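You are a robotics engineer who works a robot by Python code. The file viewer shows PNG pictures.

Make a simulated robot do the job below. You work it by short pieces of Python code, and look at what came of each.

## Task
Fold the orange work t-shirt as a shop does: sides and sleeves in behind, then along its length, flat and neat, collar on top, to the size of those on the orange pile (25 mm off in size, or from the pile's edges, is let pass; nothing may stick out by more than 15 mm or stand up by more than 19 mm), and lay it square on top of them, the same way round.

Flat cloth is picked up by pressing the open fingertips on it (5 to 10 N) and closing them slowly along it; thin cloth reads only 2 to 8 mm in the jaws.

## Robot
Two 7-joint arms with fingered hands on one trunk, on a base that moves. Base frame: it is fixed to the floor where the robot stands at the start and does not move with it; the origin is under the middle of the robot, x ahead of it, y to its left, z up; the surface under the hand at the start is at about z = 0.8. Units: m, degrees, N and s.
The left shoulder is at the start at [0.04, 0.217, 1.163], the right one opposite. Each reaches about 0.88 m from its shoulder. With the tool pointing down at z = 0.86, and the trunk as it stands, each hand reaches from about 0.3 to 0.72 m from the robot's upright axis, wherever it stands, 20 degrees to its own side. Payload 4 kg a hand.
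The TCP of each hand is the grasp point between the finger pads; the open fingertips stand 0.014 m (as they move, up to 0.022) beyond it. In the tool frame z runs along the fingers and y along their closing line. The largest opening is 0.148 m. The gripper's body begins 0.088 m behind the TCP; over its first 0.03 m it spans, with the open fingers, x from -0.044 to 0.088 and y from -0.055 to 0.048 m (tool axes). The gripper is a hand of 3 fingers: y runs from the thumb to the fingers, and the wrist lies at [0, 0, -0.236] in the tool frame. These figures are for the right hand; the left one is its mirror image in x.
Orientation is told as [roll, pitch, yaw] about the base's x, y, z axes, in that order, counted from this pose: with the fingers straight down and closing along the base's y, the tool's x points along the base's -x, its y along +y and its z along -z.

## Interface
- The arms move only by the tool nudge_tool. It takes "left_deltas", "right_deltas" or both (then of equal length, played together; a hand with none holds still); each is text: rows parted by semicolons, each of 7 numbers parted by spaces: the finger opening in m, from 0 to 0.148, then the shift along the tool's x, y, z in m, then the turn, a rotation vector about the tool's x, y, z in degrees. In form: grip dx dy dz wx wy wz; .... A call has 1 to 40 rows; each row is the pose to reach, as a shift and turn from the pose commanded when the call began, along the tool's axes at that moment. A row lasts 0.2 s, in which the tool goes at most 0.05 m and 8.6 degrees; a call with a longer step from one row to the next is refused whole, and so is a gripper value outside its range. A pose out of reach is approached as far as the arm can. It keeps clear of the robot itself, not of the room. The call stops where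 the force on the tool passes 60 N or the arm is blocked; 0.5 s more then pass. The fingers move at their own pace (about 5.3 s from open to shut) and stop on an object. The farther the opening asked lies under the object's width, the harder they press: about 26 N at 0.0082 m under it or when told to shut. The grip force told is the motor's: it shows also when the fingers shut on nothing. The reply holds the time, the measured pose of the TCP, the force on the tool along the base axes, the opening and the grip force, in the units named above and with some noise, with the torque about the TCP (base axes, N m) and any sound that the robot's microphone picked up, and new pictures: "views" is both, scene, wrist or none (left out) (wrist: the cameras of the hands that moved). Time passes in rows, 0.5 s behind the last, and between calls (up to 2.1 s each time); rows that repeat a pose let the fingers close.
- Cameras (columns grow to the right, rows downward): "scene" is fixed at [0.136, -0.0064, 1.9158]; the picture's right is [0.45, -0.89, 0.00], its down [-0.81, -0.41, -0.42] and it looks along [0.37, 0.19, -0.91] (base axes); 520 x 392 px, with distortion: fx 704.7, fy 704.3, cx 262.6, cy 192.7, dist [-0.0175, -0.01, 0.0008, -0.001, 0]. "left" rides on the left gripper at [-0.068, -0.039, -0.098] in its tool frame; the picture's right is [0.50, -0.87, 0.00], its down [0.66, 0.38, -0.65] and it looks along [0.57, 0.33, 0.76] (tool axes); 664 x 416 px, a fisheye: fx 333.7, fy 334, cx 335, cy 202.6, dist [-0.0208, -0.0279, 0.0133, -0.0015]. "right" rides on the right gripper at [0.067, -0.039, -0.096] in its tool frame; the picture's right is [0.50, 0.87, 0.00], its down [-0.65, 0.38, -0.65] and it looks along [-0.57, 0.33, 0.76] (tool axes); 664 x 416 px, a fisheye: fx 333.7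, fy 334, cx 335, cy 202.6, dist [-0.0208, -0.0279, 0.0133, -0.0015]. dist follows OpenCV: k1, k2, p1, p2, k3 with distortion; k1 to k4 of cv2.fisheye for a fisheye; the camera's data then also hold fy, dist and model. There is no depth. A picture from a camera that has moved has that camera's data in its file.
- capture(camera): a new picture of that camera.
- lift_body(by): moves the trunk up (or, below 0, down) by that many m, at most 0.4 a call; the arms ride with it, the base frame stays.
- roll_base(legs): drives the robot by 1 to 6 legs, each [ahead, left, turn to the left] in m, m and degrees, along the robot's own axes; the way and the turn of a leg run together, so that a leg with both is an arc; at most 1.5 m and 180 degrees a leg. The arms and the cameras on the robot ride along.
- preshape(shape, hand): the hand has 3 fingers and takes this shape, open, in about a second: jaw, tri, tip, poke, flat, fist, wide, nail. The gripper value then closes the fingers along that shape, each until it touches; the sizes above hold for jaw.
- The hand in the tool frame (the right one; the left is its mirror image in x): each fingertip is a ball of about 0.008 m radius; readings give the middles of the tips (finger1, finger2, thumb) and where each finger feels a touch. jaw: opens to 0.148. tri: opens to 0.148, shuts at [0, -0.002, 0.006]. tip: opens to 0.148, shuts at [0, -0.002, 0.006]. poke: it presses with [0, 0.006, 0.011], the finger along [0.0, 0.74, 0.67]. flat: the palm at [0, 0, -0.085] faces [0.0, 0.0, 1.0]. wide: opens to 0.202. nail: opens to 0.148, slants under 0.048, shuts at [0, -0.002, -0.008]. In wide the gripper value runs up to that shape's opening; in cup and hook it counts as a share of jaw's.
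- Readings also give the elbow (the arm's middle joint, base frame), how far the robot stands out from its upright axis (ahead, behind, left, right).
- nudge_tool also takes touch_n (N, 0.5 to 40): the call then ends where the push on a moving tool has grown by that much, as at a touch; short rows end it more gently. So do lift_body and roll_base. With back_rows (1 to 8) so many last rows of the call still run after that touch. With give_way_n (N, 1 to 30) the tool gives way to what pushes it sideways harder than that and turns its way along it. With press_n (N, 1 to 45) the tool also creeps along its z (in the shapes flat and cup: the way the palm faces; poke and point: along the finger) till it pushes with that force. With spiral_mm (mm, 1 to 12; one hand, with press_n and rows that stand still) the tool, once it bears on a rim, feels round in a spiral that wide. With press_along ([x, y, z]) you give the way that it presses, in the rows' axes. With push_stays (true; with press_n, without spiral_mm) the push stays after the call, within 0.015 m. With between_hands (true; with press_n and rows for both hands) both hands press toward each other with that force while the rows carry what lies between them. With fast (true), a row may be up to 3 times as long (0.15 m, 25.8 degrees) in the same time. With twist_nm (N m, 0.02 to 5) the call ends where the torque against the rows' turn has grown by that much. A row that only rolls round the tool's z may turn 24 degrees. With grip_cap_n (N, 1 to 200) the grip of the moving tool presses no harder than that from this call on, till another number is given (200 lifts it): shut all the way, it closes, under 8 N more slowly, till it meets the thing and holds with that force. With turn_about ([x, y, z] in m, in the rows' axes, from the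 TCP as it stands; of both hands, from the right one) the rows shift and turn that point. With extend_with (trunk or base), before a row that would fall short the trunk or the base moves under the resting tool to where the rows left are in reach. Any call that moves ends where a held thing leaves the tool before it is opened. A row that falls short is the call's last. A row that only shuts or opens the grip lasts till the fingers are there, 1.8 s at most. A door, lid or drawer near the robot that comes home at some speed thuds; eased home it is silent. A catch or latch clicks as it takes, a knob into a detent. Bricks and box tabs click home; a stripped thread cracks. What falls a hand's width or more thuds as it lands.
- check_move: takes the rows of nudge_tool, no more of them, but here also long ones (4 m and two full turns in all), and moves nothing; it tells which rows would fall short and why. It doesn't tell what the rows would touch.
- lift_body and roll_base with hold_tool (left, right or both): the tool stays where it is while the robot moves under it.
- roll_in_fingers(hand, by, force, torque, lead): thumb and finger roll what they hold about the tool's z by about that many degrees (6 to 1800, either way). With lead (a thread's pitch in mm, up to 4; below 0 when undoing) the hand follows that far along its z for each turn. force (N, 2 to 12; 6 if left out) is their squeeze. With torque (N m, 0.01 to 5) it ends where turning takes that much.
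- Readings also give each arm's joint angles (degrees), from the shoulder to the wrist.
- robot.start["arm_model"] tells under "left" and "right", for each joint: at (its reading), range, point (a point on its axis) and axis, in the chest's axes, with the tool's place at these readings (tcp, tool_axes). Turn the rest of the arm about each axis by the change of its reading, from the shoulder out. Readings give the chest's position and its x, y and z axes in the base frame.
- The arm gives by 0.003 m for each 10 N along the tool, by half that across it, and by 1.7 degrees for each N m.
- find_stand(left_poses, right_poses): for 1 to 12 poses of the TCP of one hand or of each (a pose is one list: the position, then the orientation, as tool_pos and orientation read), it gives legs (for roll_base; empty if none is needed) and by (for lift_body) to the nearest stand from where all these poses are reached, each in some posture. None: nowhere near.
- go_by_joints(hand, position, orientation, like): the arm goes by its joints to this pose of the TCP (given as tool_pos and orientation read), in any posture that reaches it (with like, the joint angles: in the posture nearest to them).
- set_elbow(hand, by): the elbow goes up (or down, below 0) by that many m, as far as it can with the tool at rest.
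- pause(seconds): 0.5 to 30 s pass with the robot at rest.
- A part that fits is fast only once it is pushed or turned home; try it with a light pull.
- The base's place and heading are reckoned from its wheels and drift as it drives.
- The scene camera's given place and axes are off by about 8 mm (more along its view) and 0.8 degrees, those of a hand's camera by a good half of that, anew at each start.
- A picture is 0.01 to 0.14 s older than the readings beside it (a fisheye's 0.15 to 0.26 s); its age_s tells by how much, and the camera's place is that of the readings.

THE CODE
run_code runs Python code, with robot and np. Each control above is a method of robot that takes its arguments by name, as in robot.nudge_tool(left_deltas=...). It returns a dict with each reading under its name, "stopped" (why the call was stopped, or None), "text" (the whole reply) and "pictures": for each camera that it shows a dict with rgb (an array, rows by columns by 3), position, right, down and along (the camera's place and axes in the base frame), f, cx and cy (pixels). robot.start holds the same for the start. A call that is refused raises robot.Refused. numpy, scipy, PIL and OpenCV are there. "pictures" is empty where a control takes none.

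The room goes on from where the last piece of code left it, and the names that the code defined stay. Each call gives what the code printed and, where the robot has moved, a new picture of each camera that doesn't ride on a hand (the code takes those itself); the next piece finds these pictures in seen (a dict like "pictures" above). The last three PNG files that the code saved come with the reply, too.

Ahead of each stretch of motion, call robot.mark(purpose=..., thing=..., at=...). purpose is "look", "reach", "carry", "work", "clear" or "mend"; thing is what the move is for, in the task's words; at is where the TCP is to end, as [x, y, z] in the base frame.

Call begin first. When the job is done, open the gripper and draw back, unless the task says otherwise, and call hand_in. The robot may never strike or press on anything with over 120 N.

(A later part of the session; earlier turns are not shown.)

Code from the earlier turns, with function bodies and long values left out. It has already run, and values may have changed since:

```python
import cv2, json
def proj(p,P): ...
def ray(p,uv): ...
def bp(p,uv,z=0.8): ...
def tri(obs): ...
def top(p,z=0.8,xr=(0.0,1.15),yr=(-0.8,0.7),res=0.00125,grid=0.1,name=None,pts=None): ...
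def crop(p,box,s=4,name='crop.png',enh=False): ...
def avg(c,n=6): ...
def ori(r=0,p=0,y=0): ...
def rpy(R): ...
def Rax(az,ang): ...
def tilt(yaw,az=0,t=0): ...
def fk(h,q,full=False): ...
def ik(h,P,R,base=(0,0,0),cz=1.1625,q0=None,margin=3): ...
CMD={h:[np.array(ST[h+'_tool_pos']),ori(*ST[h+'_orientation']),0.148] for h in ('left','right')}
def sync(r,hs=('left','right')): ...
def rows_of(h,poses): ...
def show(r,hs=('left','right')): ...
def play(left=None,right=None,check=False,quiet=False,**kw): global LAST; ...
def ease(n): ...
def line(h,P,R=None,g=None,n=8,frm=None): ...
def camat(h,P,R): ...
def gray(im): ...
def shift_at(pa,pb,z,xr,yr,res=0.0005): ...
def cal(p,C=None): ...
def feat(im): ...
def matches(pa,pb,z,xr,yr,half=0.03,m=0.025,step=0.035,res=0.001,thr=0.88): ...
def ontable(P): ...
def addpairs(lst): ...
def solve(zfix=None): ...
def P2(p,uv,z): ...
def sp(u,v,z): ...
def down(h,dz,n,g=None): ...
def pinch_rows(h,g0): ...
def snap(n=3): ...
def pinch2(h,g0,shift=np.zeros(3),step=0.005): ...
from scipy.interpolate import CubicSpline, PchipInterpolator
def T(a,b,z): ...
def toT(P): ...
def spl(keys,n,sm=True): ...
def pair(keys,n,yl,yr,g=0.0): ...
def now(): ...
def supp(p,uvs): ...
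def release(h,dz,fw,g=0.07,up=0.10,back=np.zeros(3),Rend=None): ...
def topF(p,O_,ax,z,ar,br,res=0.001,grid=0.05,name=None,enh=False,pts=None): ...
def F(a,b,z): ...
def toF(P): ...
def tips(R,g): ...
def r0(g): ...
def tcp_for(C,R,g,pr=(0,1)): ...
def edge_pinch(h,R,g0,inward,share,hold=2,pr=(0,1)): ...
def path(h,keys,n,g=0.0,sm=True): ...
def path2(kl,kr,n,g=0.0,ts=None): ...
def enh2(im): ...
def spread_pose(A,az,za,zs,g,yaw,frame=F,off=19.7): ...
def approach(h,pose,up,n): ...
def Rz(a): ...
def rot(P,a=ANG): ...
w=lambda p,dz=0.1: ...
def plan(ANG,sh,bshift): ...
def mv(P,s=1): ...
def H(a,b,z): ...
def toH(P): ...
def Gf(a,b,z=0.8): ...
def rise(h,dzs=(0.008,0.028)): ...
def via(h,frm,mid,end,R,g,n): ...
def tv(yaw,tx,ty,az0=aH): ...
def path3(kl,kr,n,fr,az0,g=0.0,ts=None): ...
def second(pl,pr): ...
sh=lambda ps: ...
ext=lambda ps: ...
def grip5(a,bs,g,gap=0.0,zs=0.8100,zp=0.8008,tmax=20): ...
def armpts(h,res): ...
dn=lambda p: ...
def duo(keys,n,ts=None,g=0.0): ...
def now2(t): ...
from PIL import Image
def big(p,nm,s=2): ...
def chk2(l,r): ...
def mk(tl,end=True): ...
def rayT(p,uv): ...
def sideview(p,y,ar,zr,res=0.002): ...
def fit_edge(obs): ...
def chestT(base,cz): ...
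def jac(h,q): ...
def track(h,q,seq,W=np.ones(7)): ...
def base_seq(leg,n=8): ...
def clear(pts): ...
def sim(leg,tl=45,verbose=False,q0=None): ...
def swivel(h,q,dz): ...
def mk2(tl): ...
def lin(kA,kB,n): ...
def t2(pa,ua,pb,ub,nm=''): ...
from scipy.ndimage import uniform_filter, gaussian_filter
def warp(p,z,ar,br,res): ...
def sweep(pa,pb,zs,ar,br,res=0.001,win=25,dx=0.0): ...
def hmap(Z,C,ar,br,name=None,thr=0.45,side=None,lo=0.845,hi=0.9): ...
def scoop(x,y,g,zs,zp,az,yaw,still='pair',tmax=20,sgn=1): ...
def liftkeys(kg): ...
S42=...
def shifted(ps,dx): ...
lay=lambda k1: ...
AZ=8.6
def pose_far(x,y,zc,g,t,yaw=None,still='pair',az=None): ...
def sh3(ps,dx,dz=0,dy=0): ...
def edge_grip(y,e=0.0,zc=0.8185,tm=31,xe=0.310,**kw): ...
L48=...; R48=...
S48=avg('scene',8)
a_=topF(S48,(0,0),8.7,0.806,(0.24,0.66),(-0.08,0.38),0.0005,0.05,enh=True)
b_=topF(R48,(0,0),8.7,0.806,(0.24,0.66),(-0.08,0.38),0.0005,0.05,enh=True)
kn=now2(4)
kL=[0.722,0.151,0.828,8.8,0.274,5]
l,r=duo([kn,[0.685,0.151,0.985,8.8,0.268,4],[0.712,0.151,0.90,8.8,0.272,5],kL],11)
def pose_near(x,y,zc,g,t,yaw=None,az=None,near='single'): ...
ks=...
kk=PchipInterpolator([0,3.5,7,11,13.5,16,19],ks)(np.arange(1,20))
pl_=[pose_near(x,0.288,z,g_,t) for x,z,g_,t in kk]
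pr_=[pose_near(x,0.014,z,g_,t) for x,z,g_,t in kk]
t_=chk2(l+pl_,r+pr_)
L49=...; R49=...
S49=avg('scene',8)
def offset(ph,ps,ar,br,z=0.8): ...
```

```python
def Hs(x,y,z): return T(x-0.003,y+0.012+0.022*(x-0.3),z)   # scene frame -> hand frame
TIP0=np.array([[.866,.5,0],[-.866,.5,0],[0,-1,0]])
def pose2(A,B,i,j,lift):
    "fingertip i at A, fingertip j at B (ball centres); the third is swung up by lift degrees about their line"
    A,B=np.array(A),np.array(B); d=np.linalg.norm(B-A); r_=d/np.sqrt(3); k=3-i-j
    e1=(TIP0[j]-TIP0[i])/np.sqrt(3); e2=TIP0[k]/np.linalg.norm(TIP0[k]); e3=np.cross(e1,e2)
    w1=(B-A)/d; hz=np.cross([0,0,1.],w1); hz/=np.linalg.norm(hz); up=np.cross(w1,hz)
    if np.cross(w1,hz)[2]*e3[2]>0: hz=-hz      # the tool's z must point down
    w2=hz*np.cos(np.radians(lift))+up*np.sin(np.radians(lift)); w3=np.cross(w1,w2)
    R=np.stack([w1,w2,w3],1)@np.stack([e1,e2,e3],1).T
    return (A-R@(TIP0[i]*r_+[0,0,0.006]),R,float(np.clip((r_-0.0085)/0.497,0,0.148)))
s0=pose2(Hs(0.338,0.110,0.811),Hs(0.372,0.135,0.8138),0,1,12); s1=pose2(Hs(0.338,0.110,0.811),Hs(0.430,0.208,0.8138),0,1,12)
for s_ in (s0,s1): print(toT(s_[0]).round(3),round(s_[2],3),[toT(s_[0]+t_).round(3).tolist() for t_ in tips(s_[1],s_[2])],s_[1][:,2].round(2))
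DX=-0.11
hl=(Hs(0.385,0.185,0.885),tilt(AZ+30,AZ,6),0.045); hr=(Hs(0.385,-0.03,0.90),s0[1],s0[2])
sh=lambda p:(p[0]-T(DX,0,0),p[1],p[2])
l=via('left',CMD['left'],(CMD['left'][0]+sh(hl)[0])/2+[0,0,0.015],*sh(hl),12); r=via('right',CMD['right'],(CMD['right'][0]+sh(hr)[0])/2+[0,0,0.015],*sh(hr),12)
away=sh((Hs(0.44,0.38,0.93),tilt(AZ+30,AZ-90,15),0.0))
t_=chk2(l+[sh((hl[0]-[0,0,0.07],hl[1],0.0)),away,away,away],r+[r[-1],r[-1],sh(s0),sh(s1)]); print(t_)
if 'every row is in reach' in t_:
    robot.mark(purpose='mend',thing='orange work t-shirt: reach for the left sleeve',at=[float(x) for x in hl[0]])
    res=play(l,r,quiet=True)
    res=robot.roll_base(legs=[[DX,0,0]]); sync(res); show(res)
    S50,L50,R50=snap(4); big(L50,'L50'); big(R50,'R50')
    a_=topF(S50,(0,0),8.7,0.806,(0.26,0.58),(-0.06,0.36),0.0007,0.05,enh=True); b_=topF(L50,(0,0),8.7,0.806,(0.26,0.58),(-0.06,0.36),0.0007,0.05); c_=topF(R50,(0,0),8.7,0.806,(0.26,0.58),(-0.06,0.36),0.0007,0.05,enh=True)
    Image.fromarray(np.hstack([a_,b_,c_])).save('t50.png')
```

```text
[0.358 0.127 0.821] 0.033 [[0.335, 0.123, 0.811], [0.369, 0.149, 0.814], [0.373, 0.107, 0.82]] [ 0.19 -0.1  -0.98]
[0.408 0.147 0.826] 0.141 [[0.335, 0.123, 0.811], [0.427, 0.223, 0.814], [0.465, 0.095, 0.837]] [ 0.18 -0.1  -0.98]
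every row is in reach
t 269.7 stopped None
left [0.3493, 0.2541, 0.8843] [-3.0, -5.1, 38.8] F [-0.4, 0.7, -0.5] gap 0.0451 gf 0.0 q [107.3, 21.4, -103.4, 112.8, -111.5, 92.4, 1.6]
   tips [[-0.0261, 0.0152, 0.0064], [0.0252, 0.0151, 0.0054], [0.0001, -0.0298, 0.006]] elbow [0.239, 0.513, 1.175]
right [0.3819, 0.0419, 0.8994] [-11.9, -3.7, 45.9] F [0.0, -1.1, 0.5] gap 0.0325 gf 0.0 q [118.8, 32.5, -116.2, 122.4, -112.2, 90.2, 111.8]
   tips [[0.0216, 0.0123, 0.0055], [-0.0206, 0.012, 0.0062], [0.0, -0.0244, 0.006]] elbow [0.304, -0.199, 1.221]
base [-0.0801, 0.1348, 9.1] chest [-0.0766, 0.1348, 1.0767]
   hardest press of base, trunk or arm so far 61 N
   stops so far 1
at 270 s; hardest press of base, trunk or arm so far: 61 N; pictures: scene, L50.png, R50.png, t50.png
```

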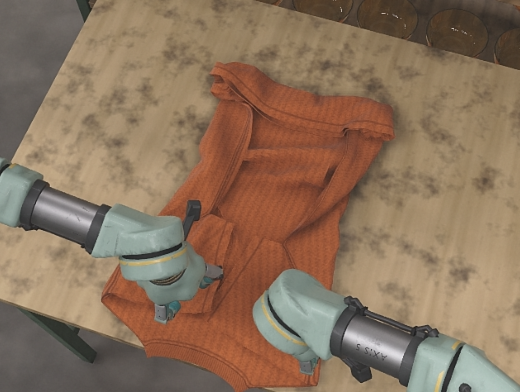

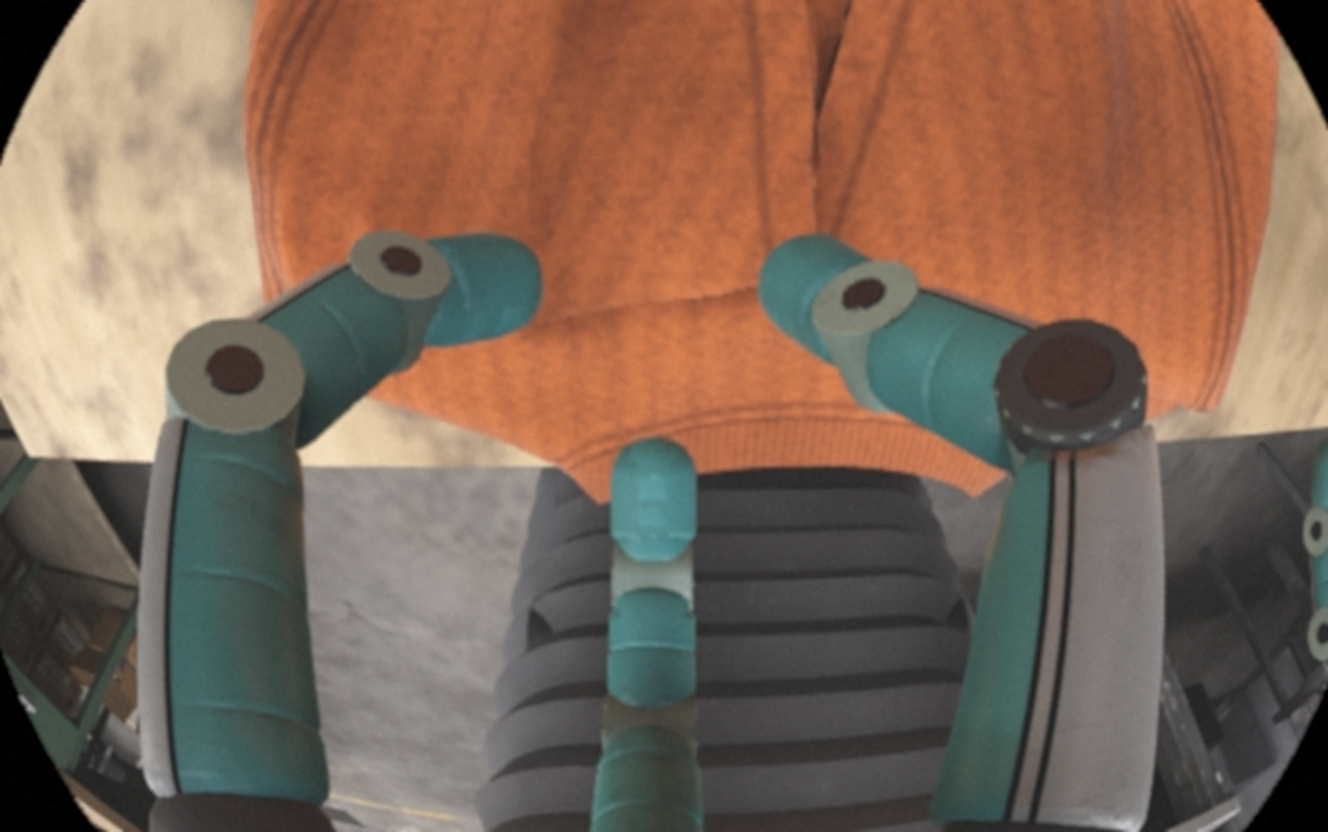

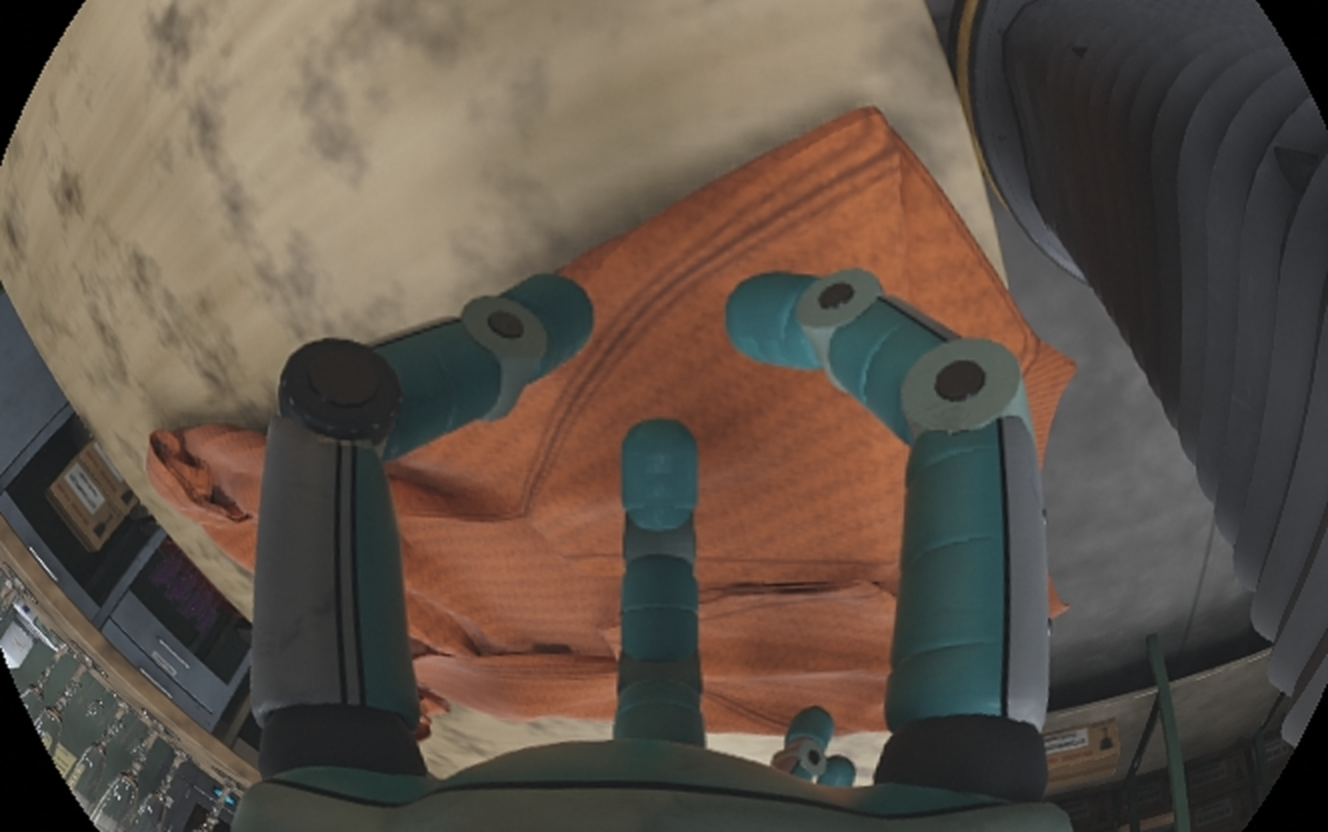

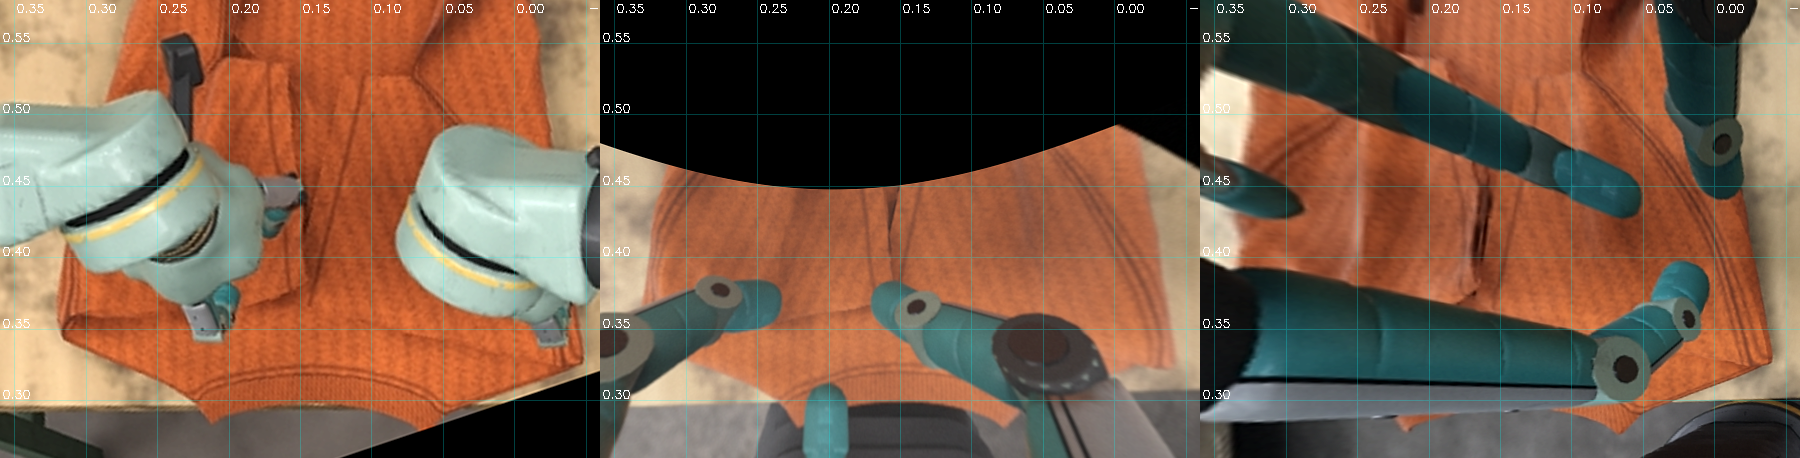

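```python
kw=dict(zs=0.8047,zp=0.8040,az=AZ,yaw=AZ+90,still='single')
G0=0.048; gs=list(np.arange(0.043,0.006,-0.005))+[0,0,0]
p0=scoop(0.395,0.200,G0,**kw)
l=line('left',p0[0]+[0,0,0.014],p0[1],G0,10)+[(p0[0]+[0,0,d],p0[1],G0) for d in (0.005,0.001,0)]
def scoop2(x,y,g,**kw):
    P,R,_=scoop(x,y,max(g,0.018),**kw); i=np.argmax(tips(R,0.05)@(Rz(kw['az'])@[1.,0,0]))
    return (P+tips(R,max(g,0.018))[i]-tips(R,max(g,0.008))[i],R,float(g))
l+=[scoop2(0.395,0.200,g_,**kw) for g_ in gs]
up=[(l[-1][0]+T(0.001,0.002,0.008),l[-1][1],0.0),(l[-1][0]+T(0.003,0.008,0.025),l[-1][1],0.0),(l[-1][0]+T(0.005,0.016,0.04),l[-1][1],0.0)]
t_=chk2(l+up,None); print(t_)
if 'every row is in reach' in t_:
    robot.mark(purpose='mend',thing='orange work t-shirt: left sleeve pinched and lifted aside',at=[float(x) for x in Hs(0.44,0.38,0.93)])
    res=play(l,None); res=play(up,None)
    S51,L51,R51=snap(3); big(L51,'L51'); big(R51,'R51'); big(S51,'S51')
```

```text
every row is in reach
t 275.8 stopped None
left [0.3478, 0.2553, 0.8202] [-1.4, 0.0, 98.3] F [-0.3, 0.4, 4.2] gap 0.0 gf 26.1 q [95.0, 21.8, -100.1, 109.4, -119.4, 96.7, 57.3]
   tips [[-0.0051, 0.004, 0.008], [0.0057, 0.0039, 0.0081], [-0.0003, -0.0041, 0.0074]] elbow [0.251, 0.516, 1.103]
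right [0.3816, 0.0418, 0.8997] [-11.9, -3.7, 45.9] F [0.2, -1.4, 0.6] gap 0.0325 gf 0.1 q [118.8, 32.5, -116.2, 122.4, -112.2, 90.2, 111.7]
   tips [[0.0216, 0.0123, 0.0055], [-0.0206, 0.012, 0.0062], [0.0, -0.0244, 0.006]] elbow [0.304, -0.199, 1.221]
base [-0.0801, 0.1348, 9.1] chest [-0.0774, 0.1346, 1.0767]
   left_mean force [-0.29, 0.23, 4.11]
   right_mean force [0.27, -1.39, 0.31]
   left joints allow a turn about the tool's z of [230.0, -140.0]
   hardest press of base, trunk or arm so far 61 N
   stops so far 1
t 277.0 stopped None
left [0.3499, 0.2725, 0.8583] [-1.3, 0.0, 98.3] F [-0.1, -0.5, -0.7] gap 0.0 gf 17.8 q [99.3, 24.4, -98.6, 109.9, -115.7, 99.3, 53.4]
   tips [[-0.0058, 0.004, 0.0083], [0.0071, 0.0035, 0.0076], [0.0, -0.0074, 0.0075]] elbow [0.241, 0.531, 1.129]
right [0.3818, 0.0419, 0.8998] [-11.9, -3.7, 45.9] F [0.5, -1.4, 0.1] gap 0.0325 gf 0.0 q [118.8, 32.5, -116.2, 122.4, -112.2, 90.2, 111.7]
   tips [[0.0216, 0.0123, 0.0055], [-0.0206, 0.012, 0.0062], [0.0, -0.0244, 0.006]] elbow [0.304, -0.199, 1.221]
base [-0.0801, 0.1348, 9.1] chest [-0.0769, 0.1348, 1.0767]
   left joints allow a turn about the tool's z of [230.0, -150.0]
   hardest press of base, trunk or arm so far 61 N
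   stops so far 1
at 278 s; hardest press of base, trunk or arm so far: 61 N; pictures: scene, L51.png, R51.png, S51.png
```

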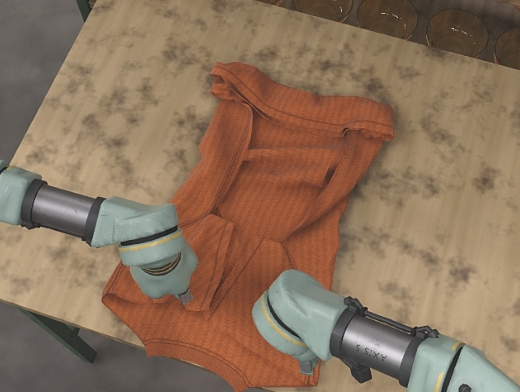

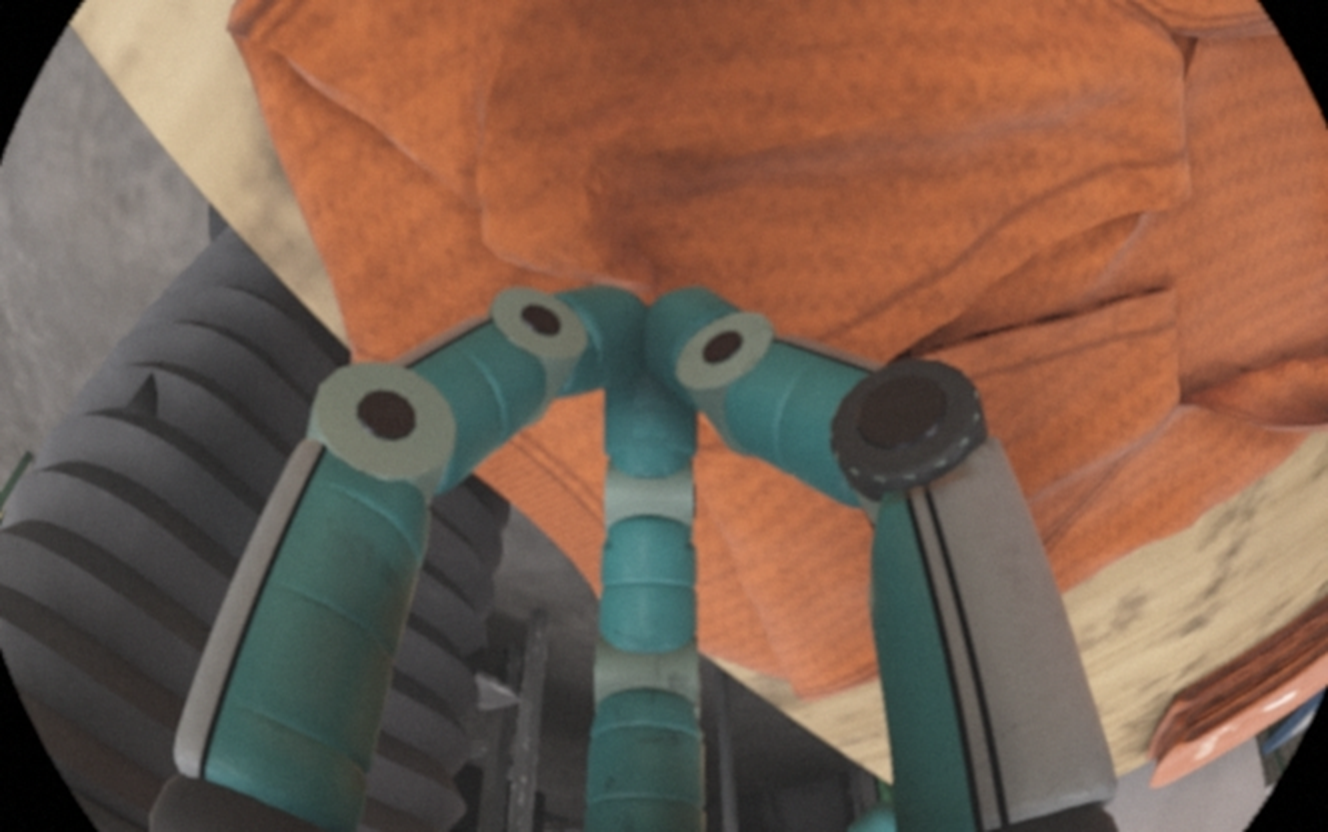

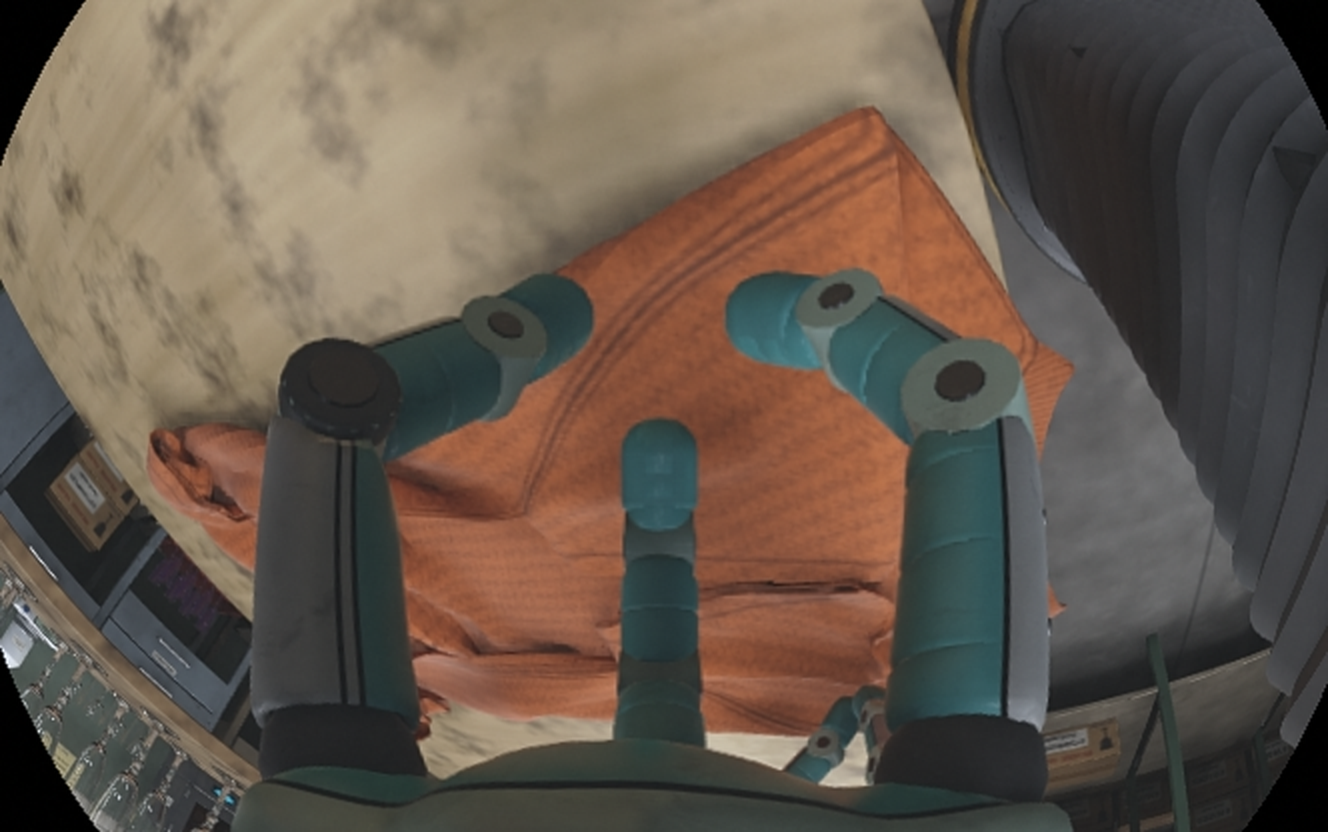

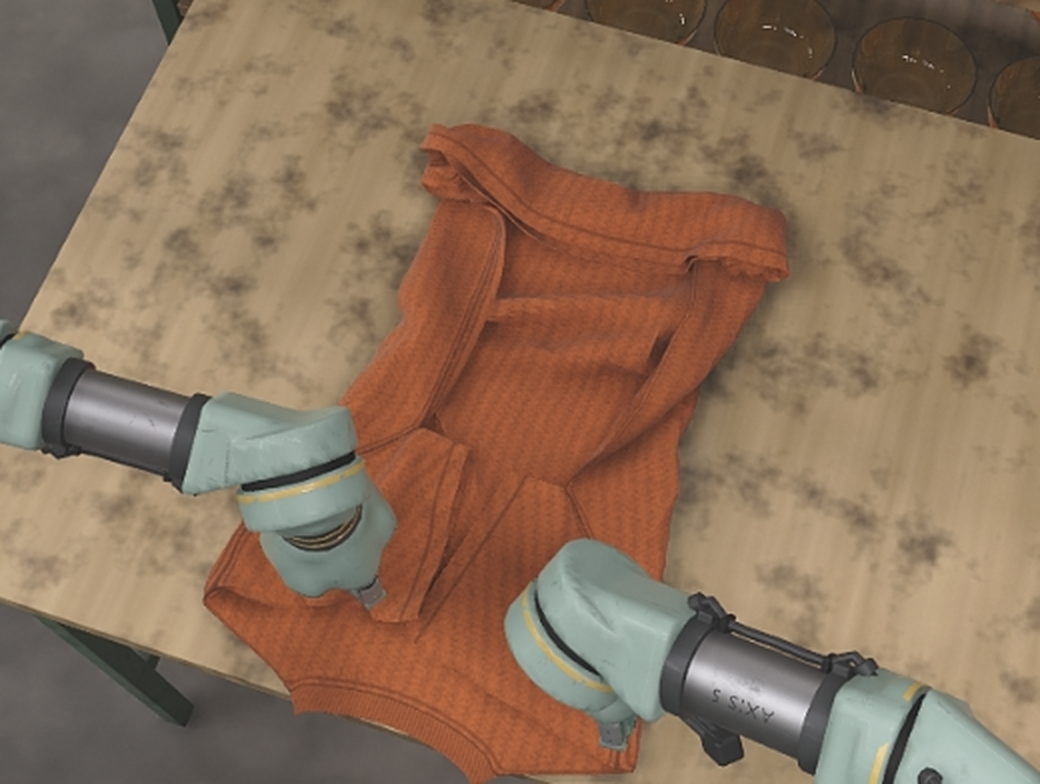

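```python
L51=avg('left',8); L51['cam']='left'
a_=topF(L51,(0,0),8.7,0.808,(0.28,0.56),(0.08,0.36),0.0004,0.02); b_=topF(S51,(0,0),8.7,0.808,(0.283,0.563),(0.067,0.347),0.0004,0.02,enh=True)
Image.fromarray(np.hstack([a_,b_])).save('t51.png')
```

```text
at 280 s; hardest press of base, trunk or arm so far: 61 N; pictures: t51.png
```

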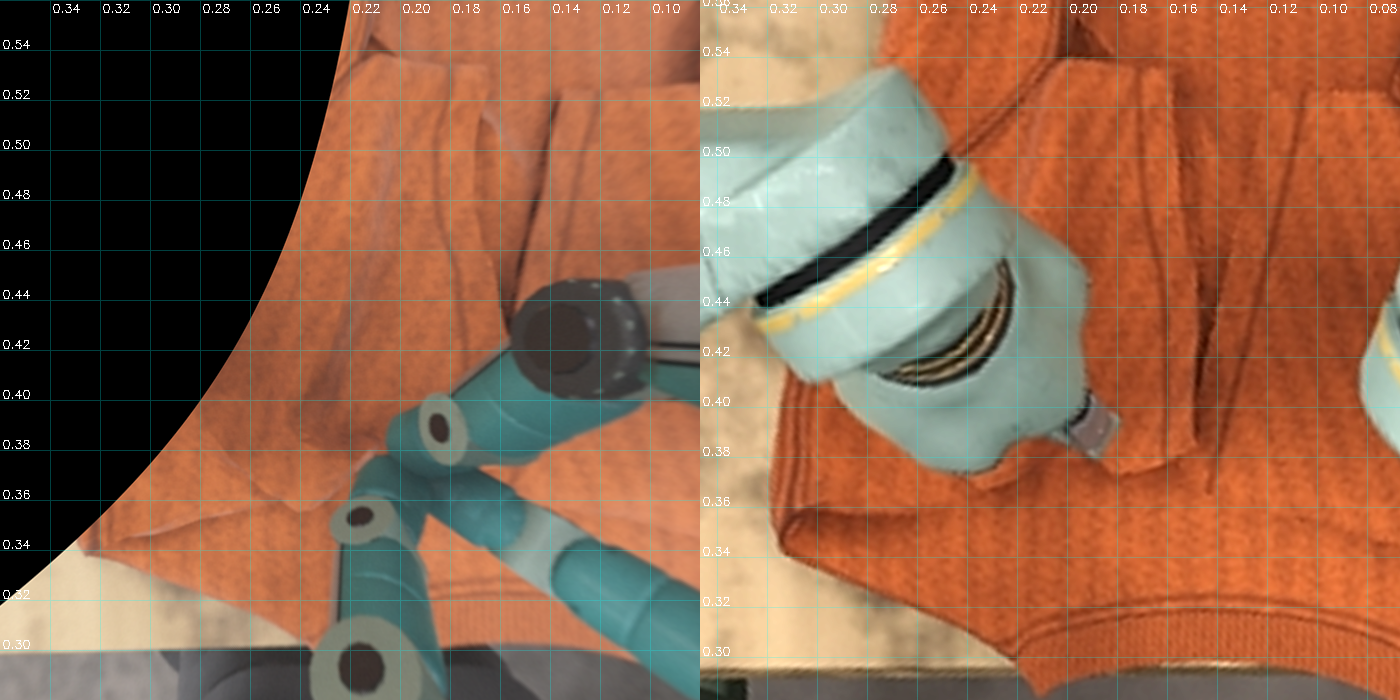

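```python
kw=dict(zs=0.8044,zp=0.8039,az=AZ,yaw=AZ+90,still='single')
G0=0.105; X,Y=0.432,0.223; gs=list(np.arange(0.100,0.006,-0.005))+[0,0,0]
p0=scoop2(X,Y,G0,**kw)
l=line('left',p0[0]+[0,0,0.022],p0[1],G0,14)+[(p0[0]+[0,0,0.016],p0[1],G0)]*3+[(p0[0]+[0,0,d],p0[1],G0) for d in (0.009,0.004,0.001,0)]
l2=[scoop2(X,Y,g_,**kw) for g_ in gs]
for i,d in zip((-4,-3,-2,-1),(0.0005,0.001,0.0015,0.0015)): l2[i]=(l2[i][0]+[0,0,d],l2[i][1],l2[i][2])
up=[(l2[-1][0]+T(0,0.002,0.008),l2[-1][1],0.0),(l2[-1][0]+T(-0.002,0.008,0.025),l2[-1][1],0.0),(l2[-1][0]+T(-0.005,0.016,0.04),l2[-1][1],0.0)]
res=play(l,None); res=play(l2,None)
if res['left_finger_gap']>0.002: res=play(up,None)
S52,L52,R52=snap(3); big(L52,'L52'); big(R52,'R52'); big(S52,'S52')
```

```text
t 286.6 stopped None
left [0.3326, 0.2769, 0.8183] [-0.3, 0.2, 98.3] F [-0.4, -0.3, 0.5] gap 0.1058 gf 0.1 q [94.8, 25.8, -100.2, 113.2, -119.1, 96.6, 57.0]
   tips [[-0.0525, 0.0303, 0.0057], [0.0534, 0.0299, 0.0057], [-0.0004, -0.0599, 0.0057]] elbow [0.239, 0.539, 1.101]
right [0.3817, 0.0419, 0.8997] [-11.9, -3.7, 45.9] F [0.5, -1.6, 0.3] gap 0.0325 gf 0.0 q [118.8, 32.5, -116.2, 122.4, -112.2, 90.2, 111.8]
   tips [[0.0216, 0.0123, 0.0055], [-0.0206, 0.012, 0.0062], [0.0, -0.0244, 0.006]] elbow [0.304, -0.199, 1.221]
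base [-0.0801, 0.1348, 9.1] chest [-0.077, 0.1349, 1.0767]
   left joints allow a turn about the tool's z of [230.0, -150.0]
   hardest press of base, trunk or arm so far 61 N
   stops so far 1
t 291.0 stopped None
left [0.3802, 0.2839, 0.8193] [-1.1, -0.1, 98.3] F [-1.1, 0.1, -0.2] gap 0.0179 gf 25.5 q [95.3, 23.8, -101.1, 102.7, -117.5, 95.9, 48.7]
   tips [[-0.0049, -0.0078, 0.0052], [0.0034, -0.0088, 0.0041], [0.0003, -0.0275, 0.003]] elbow [0.245, 0.528, 1.104]
right [0.3817, 0.0419, 0.8997] [-11.9, -3.7, 45.9] F [0.0, -1.1, 0.2] gap 0.0325 gf 0.0 q [118.8, 32.5, -116.2, 122.4, -112.2, 90.2, 111.8]
   tips [[0.0216, 0.0123, 0.0055], [-0.0206, 0.012, 0.0062], [0.0, -0.0244, 0.006]] elbow [0.304, -0.199, 1.221]
base [-0.0801, 0.1348, 9.1] chest [-0.0769, 0.1348, 1.0767]
   left joints allow a turn about the tool's z of [220.0, -150.0]
   hardest press of base, trunk or arm so far 61 N
   stops so far 1
t 292.2 stopped None
left [0.373, 0.2987, 0.8597] [-1.1, -0.1, 98.3] F [0.3, 0.2, -1.2] gap 0.0179 gf 26.1 q [99.8, 26.5, -99.8, 105.1, -114.6, 99.0, 46.4]
   tips [[-0.0049, -0.0078, 0.0052], [0.0034, -0.0088, 0.0041], [0.0003, -0.0275, 0.003]] elbow [0.234, 0.542, 1.13]
right [0.3817, 0.042, 0.8998] [-11.9, -3.7, 45.9] F [0.0, -1.8, 0.2] gap 0.0325 gf 0.1 q [118.8, 32.5, -116.2, 122.4, -112.2, 90.2, 111.8]
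   tips [[0.0216, 0.0123, 0.0055], [-0.0206, 0.012, 0.0062], [0.0, -0.0244, 0.006]] elbow [0.304, -0.199, 1.221]
base [-0.0801, 0.1348, 9.1] chest [-0.077, 0.135, 1.0767]
   left joints allow a turn about the tool's z of [220.0, -160.0]
   hardest press of base, trunk or arm so far 61 N
   stops so far 1
at 293 s; hardest press of base, trunk or arm so far: 61 N; pictures: scene, L52.png, R52.png, S52.png
```

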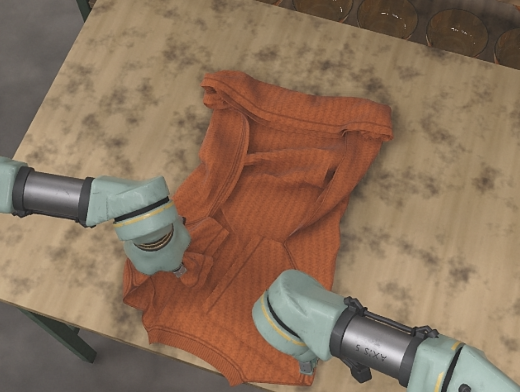

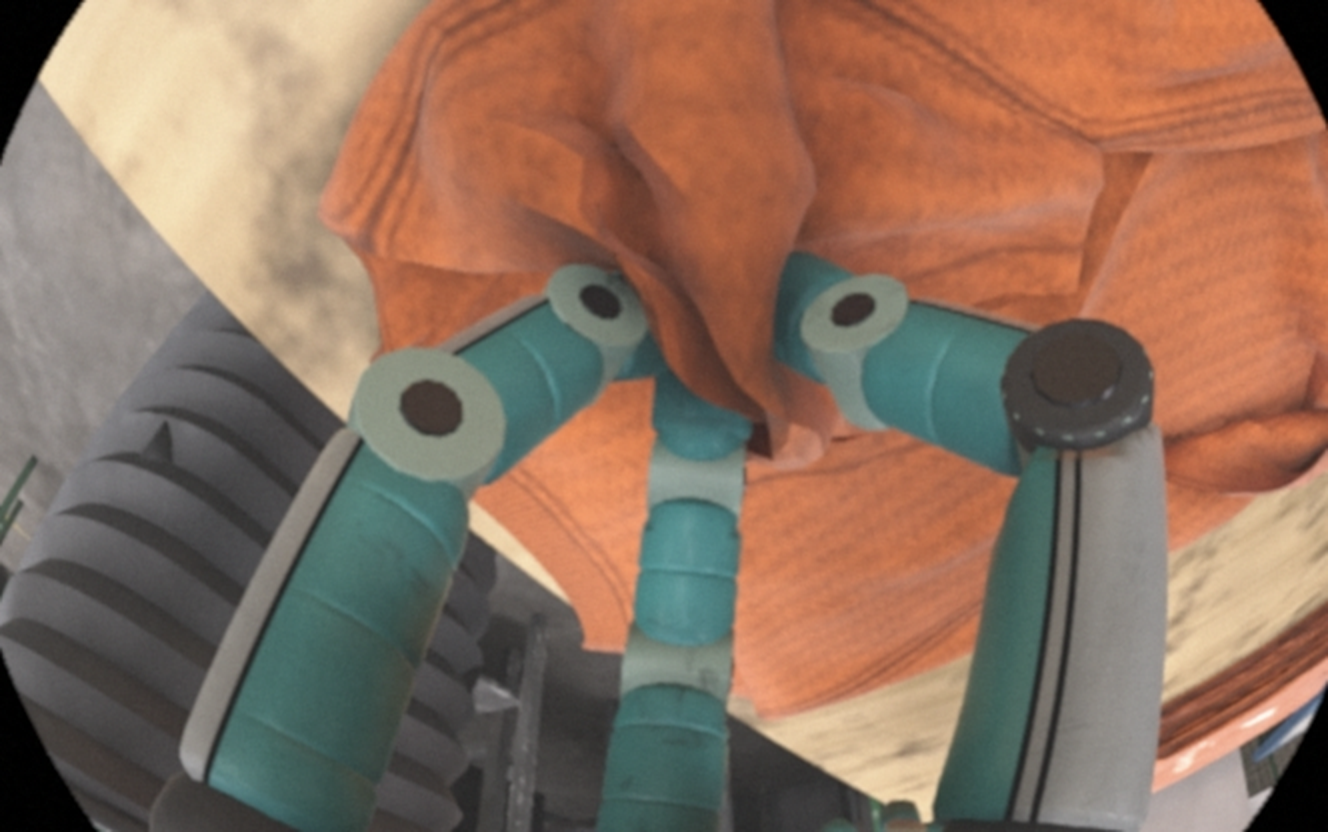

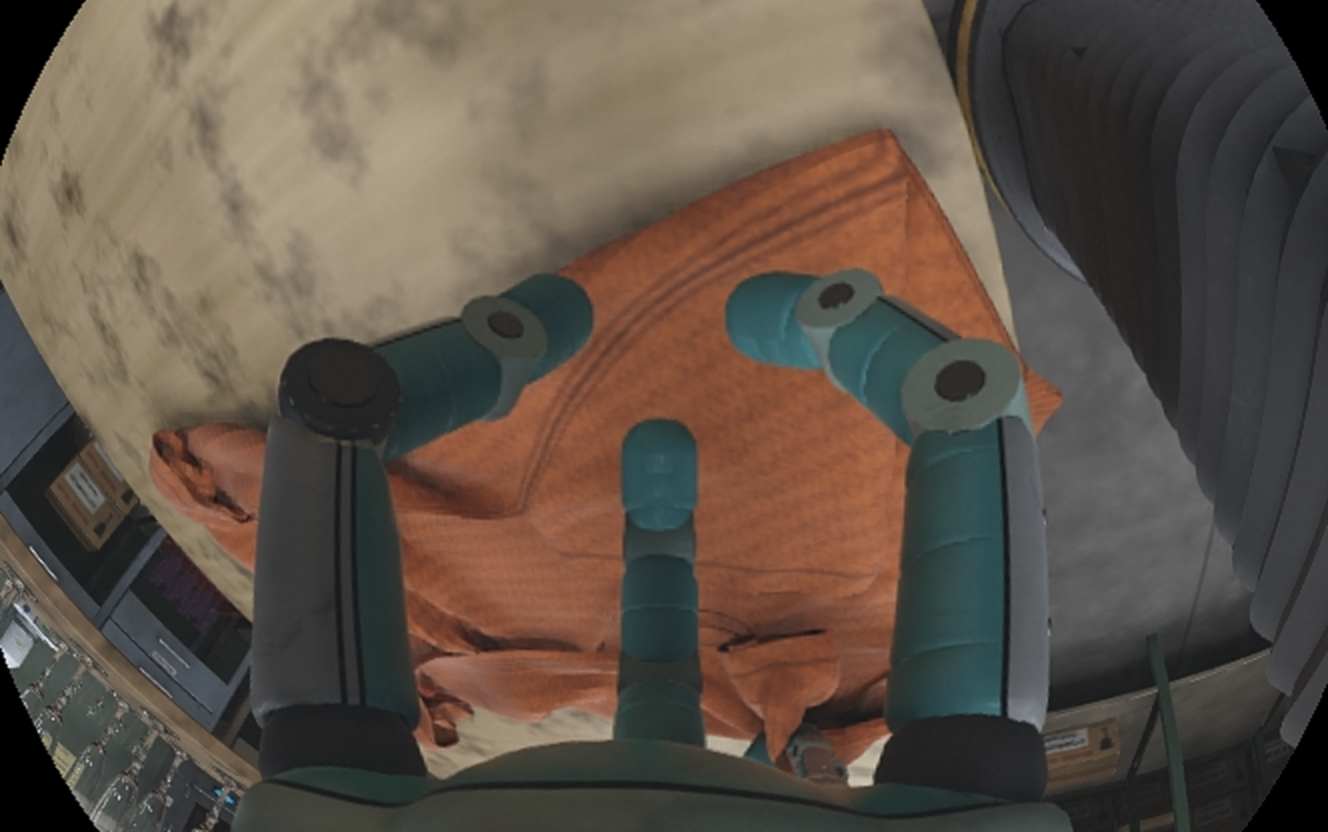

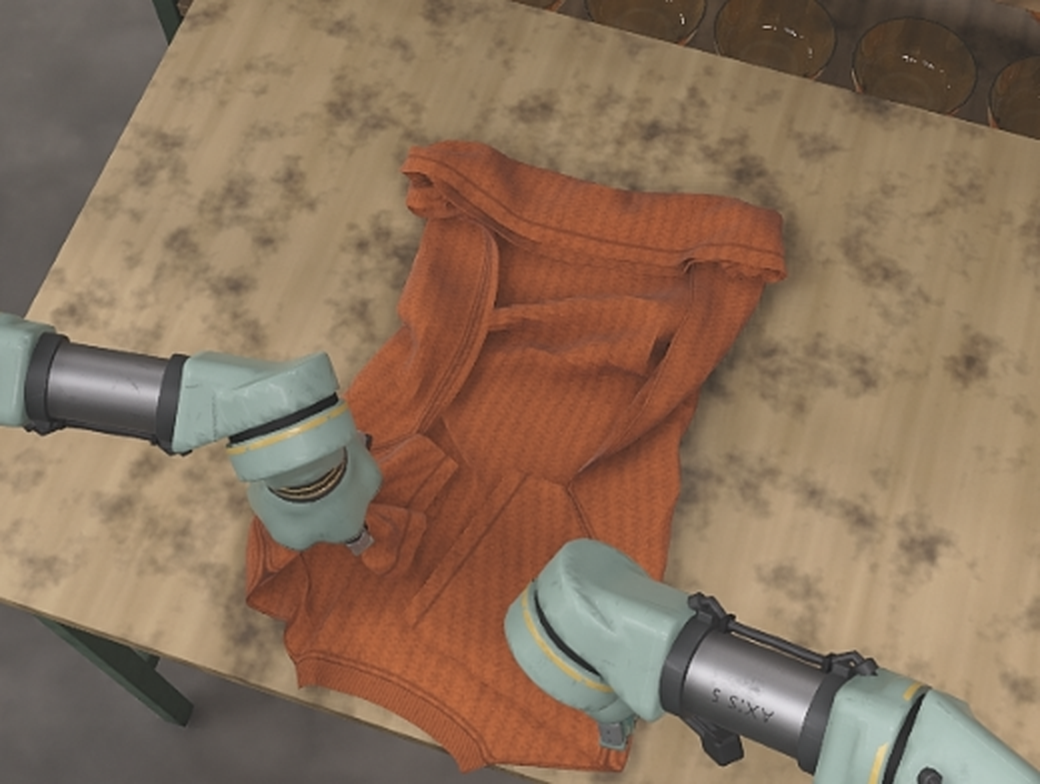

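```python
CMD['left'][2]=0.0
Rl=tilt(AZ+90,AZ-90,14)
l=via('left',CMD['left'],T(0.42,0.29,0.91),T(0.435,0.375,0.905),Rl,0.0,11)
sH=pose2(Hs(0.350,0.110,0.875),Hs(0.384,0.135,0.8778),0,1,12)
r=[tuple(CMD['right'])]*3+line('right',sH[0],sH[1],sH[2],8)
t_=chk2(l,r); print(t_)
if 'every row is in reach' in t_:
    robot.mark(purpose='mend',thing='orange work t-shirt: left sleeve held aside, reach for the right sleeve',at=[float(x) for x in sH[0]])
    res=play(l,r)
    S53,L53,R53=snap(6); big(R53,'R53'); big(S53,'S53')
    a_=topF(S53,(0,0),8.7,0.806,(0.283,0.603),(-0.073,0.327),0.0005,0.02,enh=True); c_=topF(R53,(0,0),8.7,0.806,(0.28,0.60),(-0.06,0.34),0.0005,0.02,enh=True)
    Image.fromarray(np.hstack([a_,c_])).save('t53.png')
```

```text
every row is in reach
t 296.1 stopped None
left [0.3728, 0.4373, 0.9047] [-0.2, 13.9, 98.5] F [-0.3, -0.6, -0.8] gap 0.0179 gf 25.9 q [101.1, 50.3, -95.3, 101.1, -103.4, 97.1, 20.0]
   tips [[-0.0049, -0.0078, 0.0052], [0.0034, -0.0088, 0.0041], [-0.0001, -0.0258, 0.0032]] elbow [0.131, 0.653, 1.124]
right [0.347, 0.1814, 0.8846] [-11.9, -3.7, 45.9] F [0.0, -1.2, 0.3] gap 0.0325 gf 0.1 q [112.5, 10.7, -108.7, 112.6, -111.3, 92.8, 123.9]
   tips [[0.0216, 0.0123, 0.0055], [-0.0206, 0.012, 0.0062], [0.0, -0.0244, 0.006]] elbow [0.334, -0.059, 1.208]
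base [-0.0801, 0.1348, 9.1] chest [-0.0772, 0.1364, 1.0767]
   left joints allow a turn about the tool's z of [190.0, -180.0]
   right joints allow a turn about the tool's z of [80.0, -300.0]
   hardest press of base, trunk or arm so far 61 N
   stops so far 1
at 296 s; hardest press of base, trunk or arm so far: 61 N; pictures: scene, R53.png, S53.png, t53.png
```

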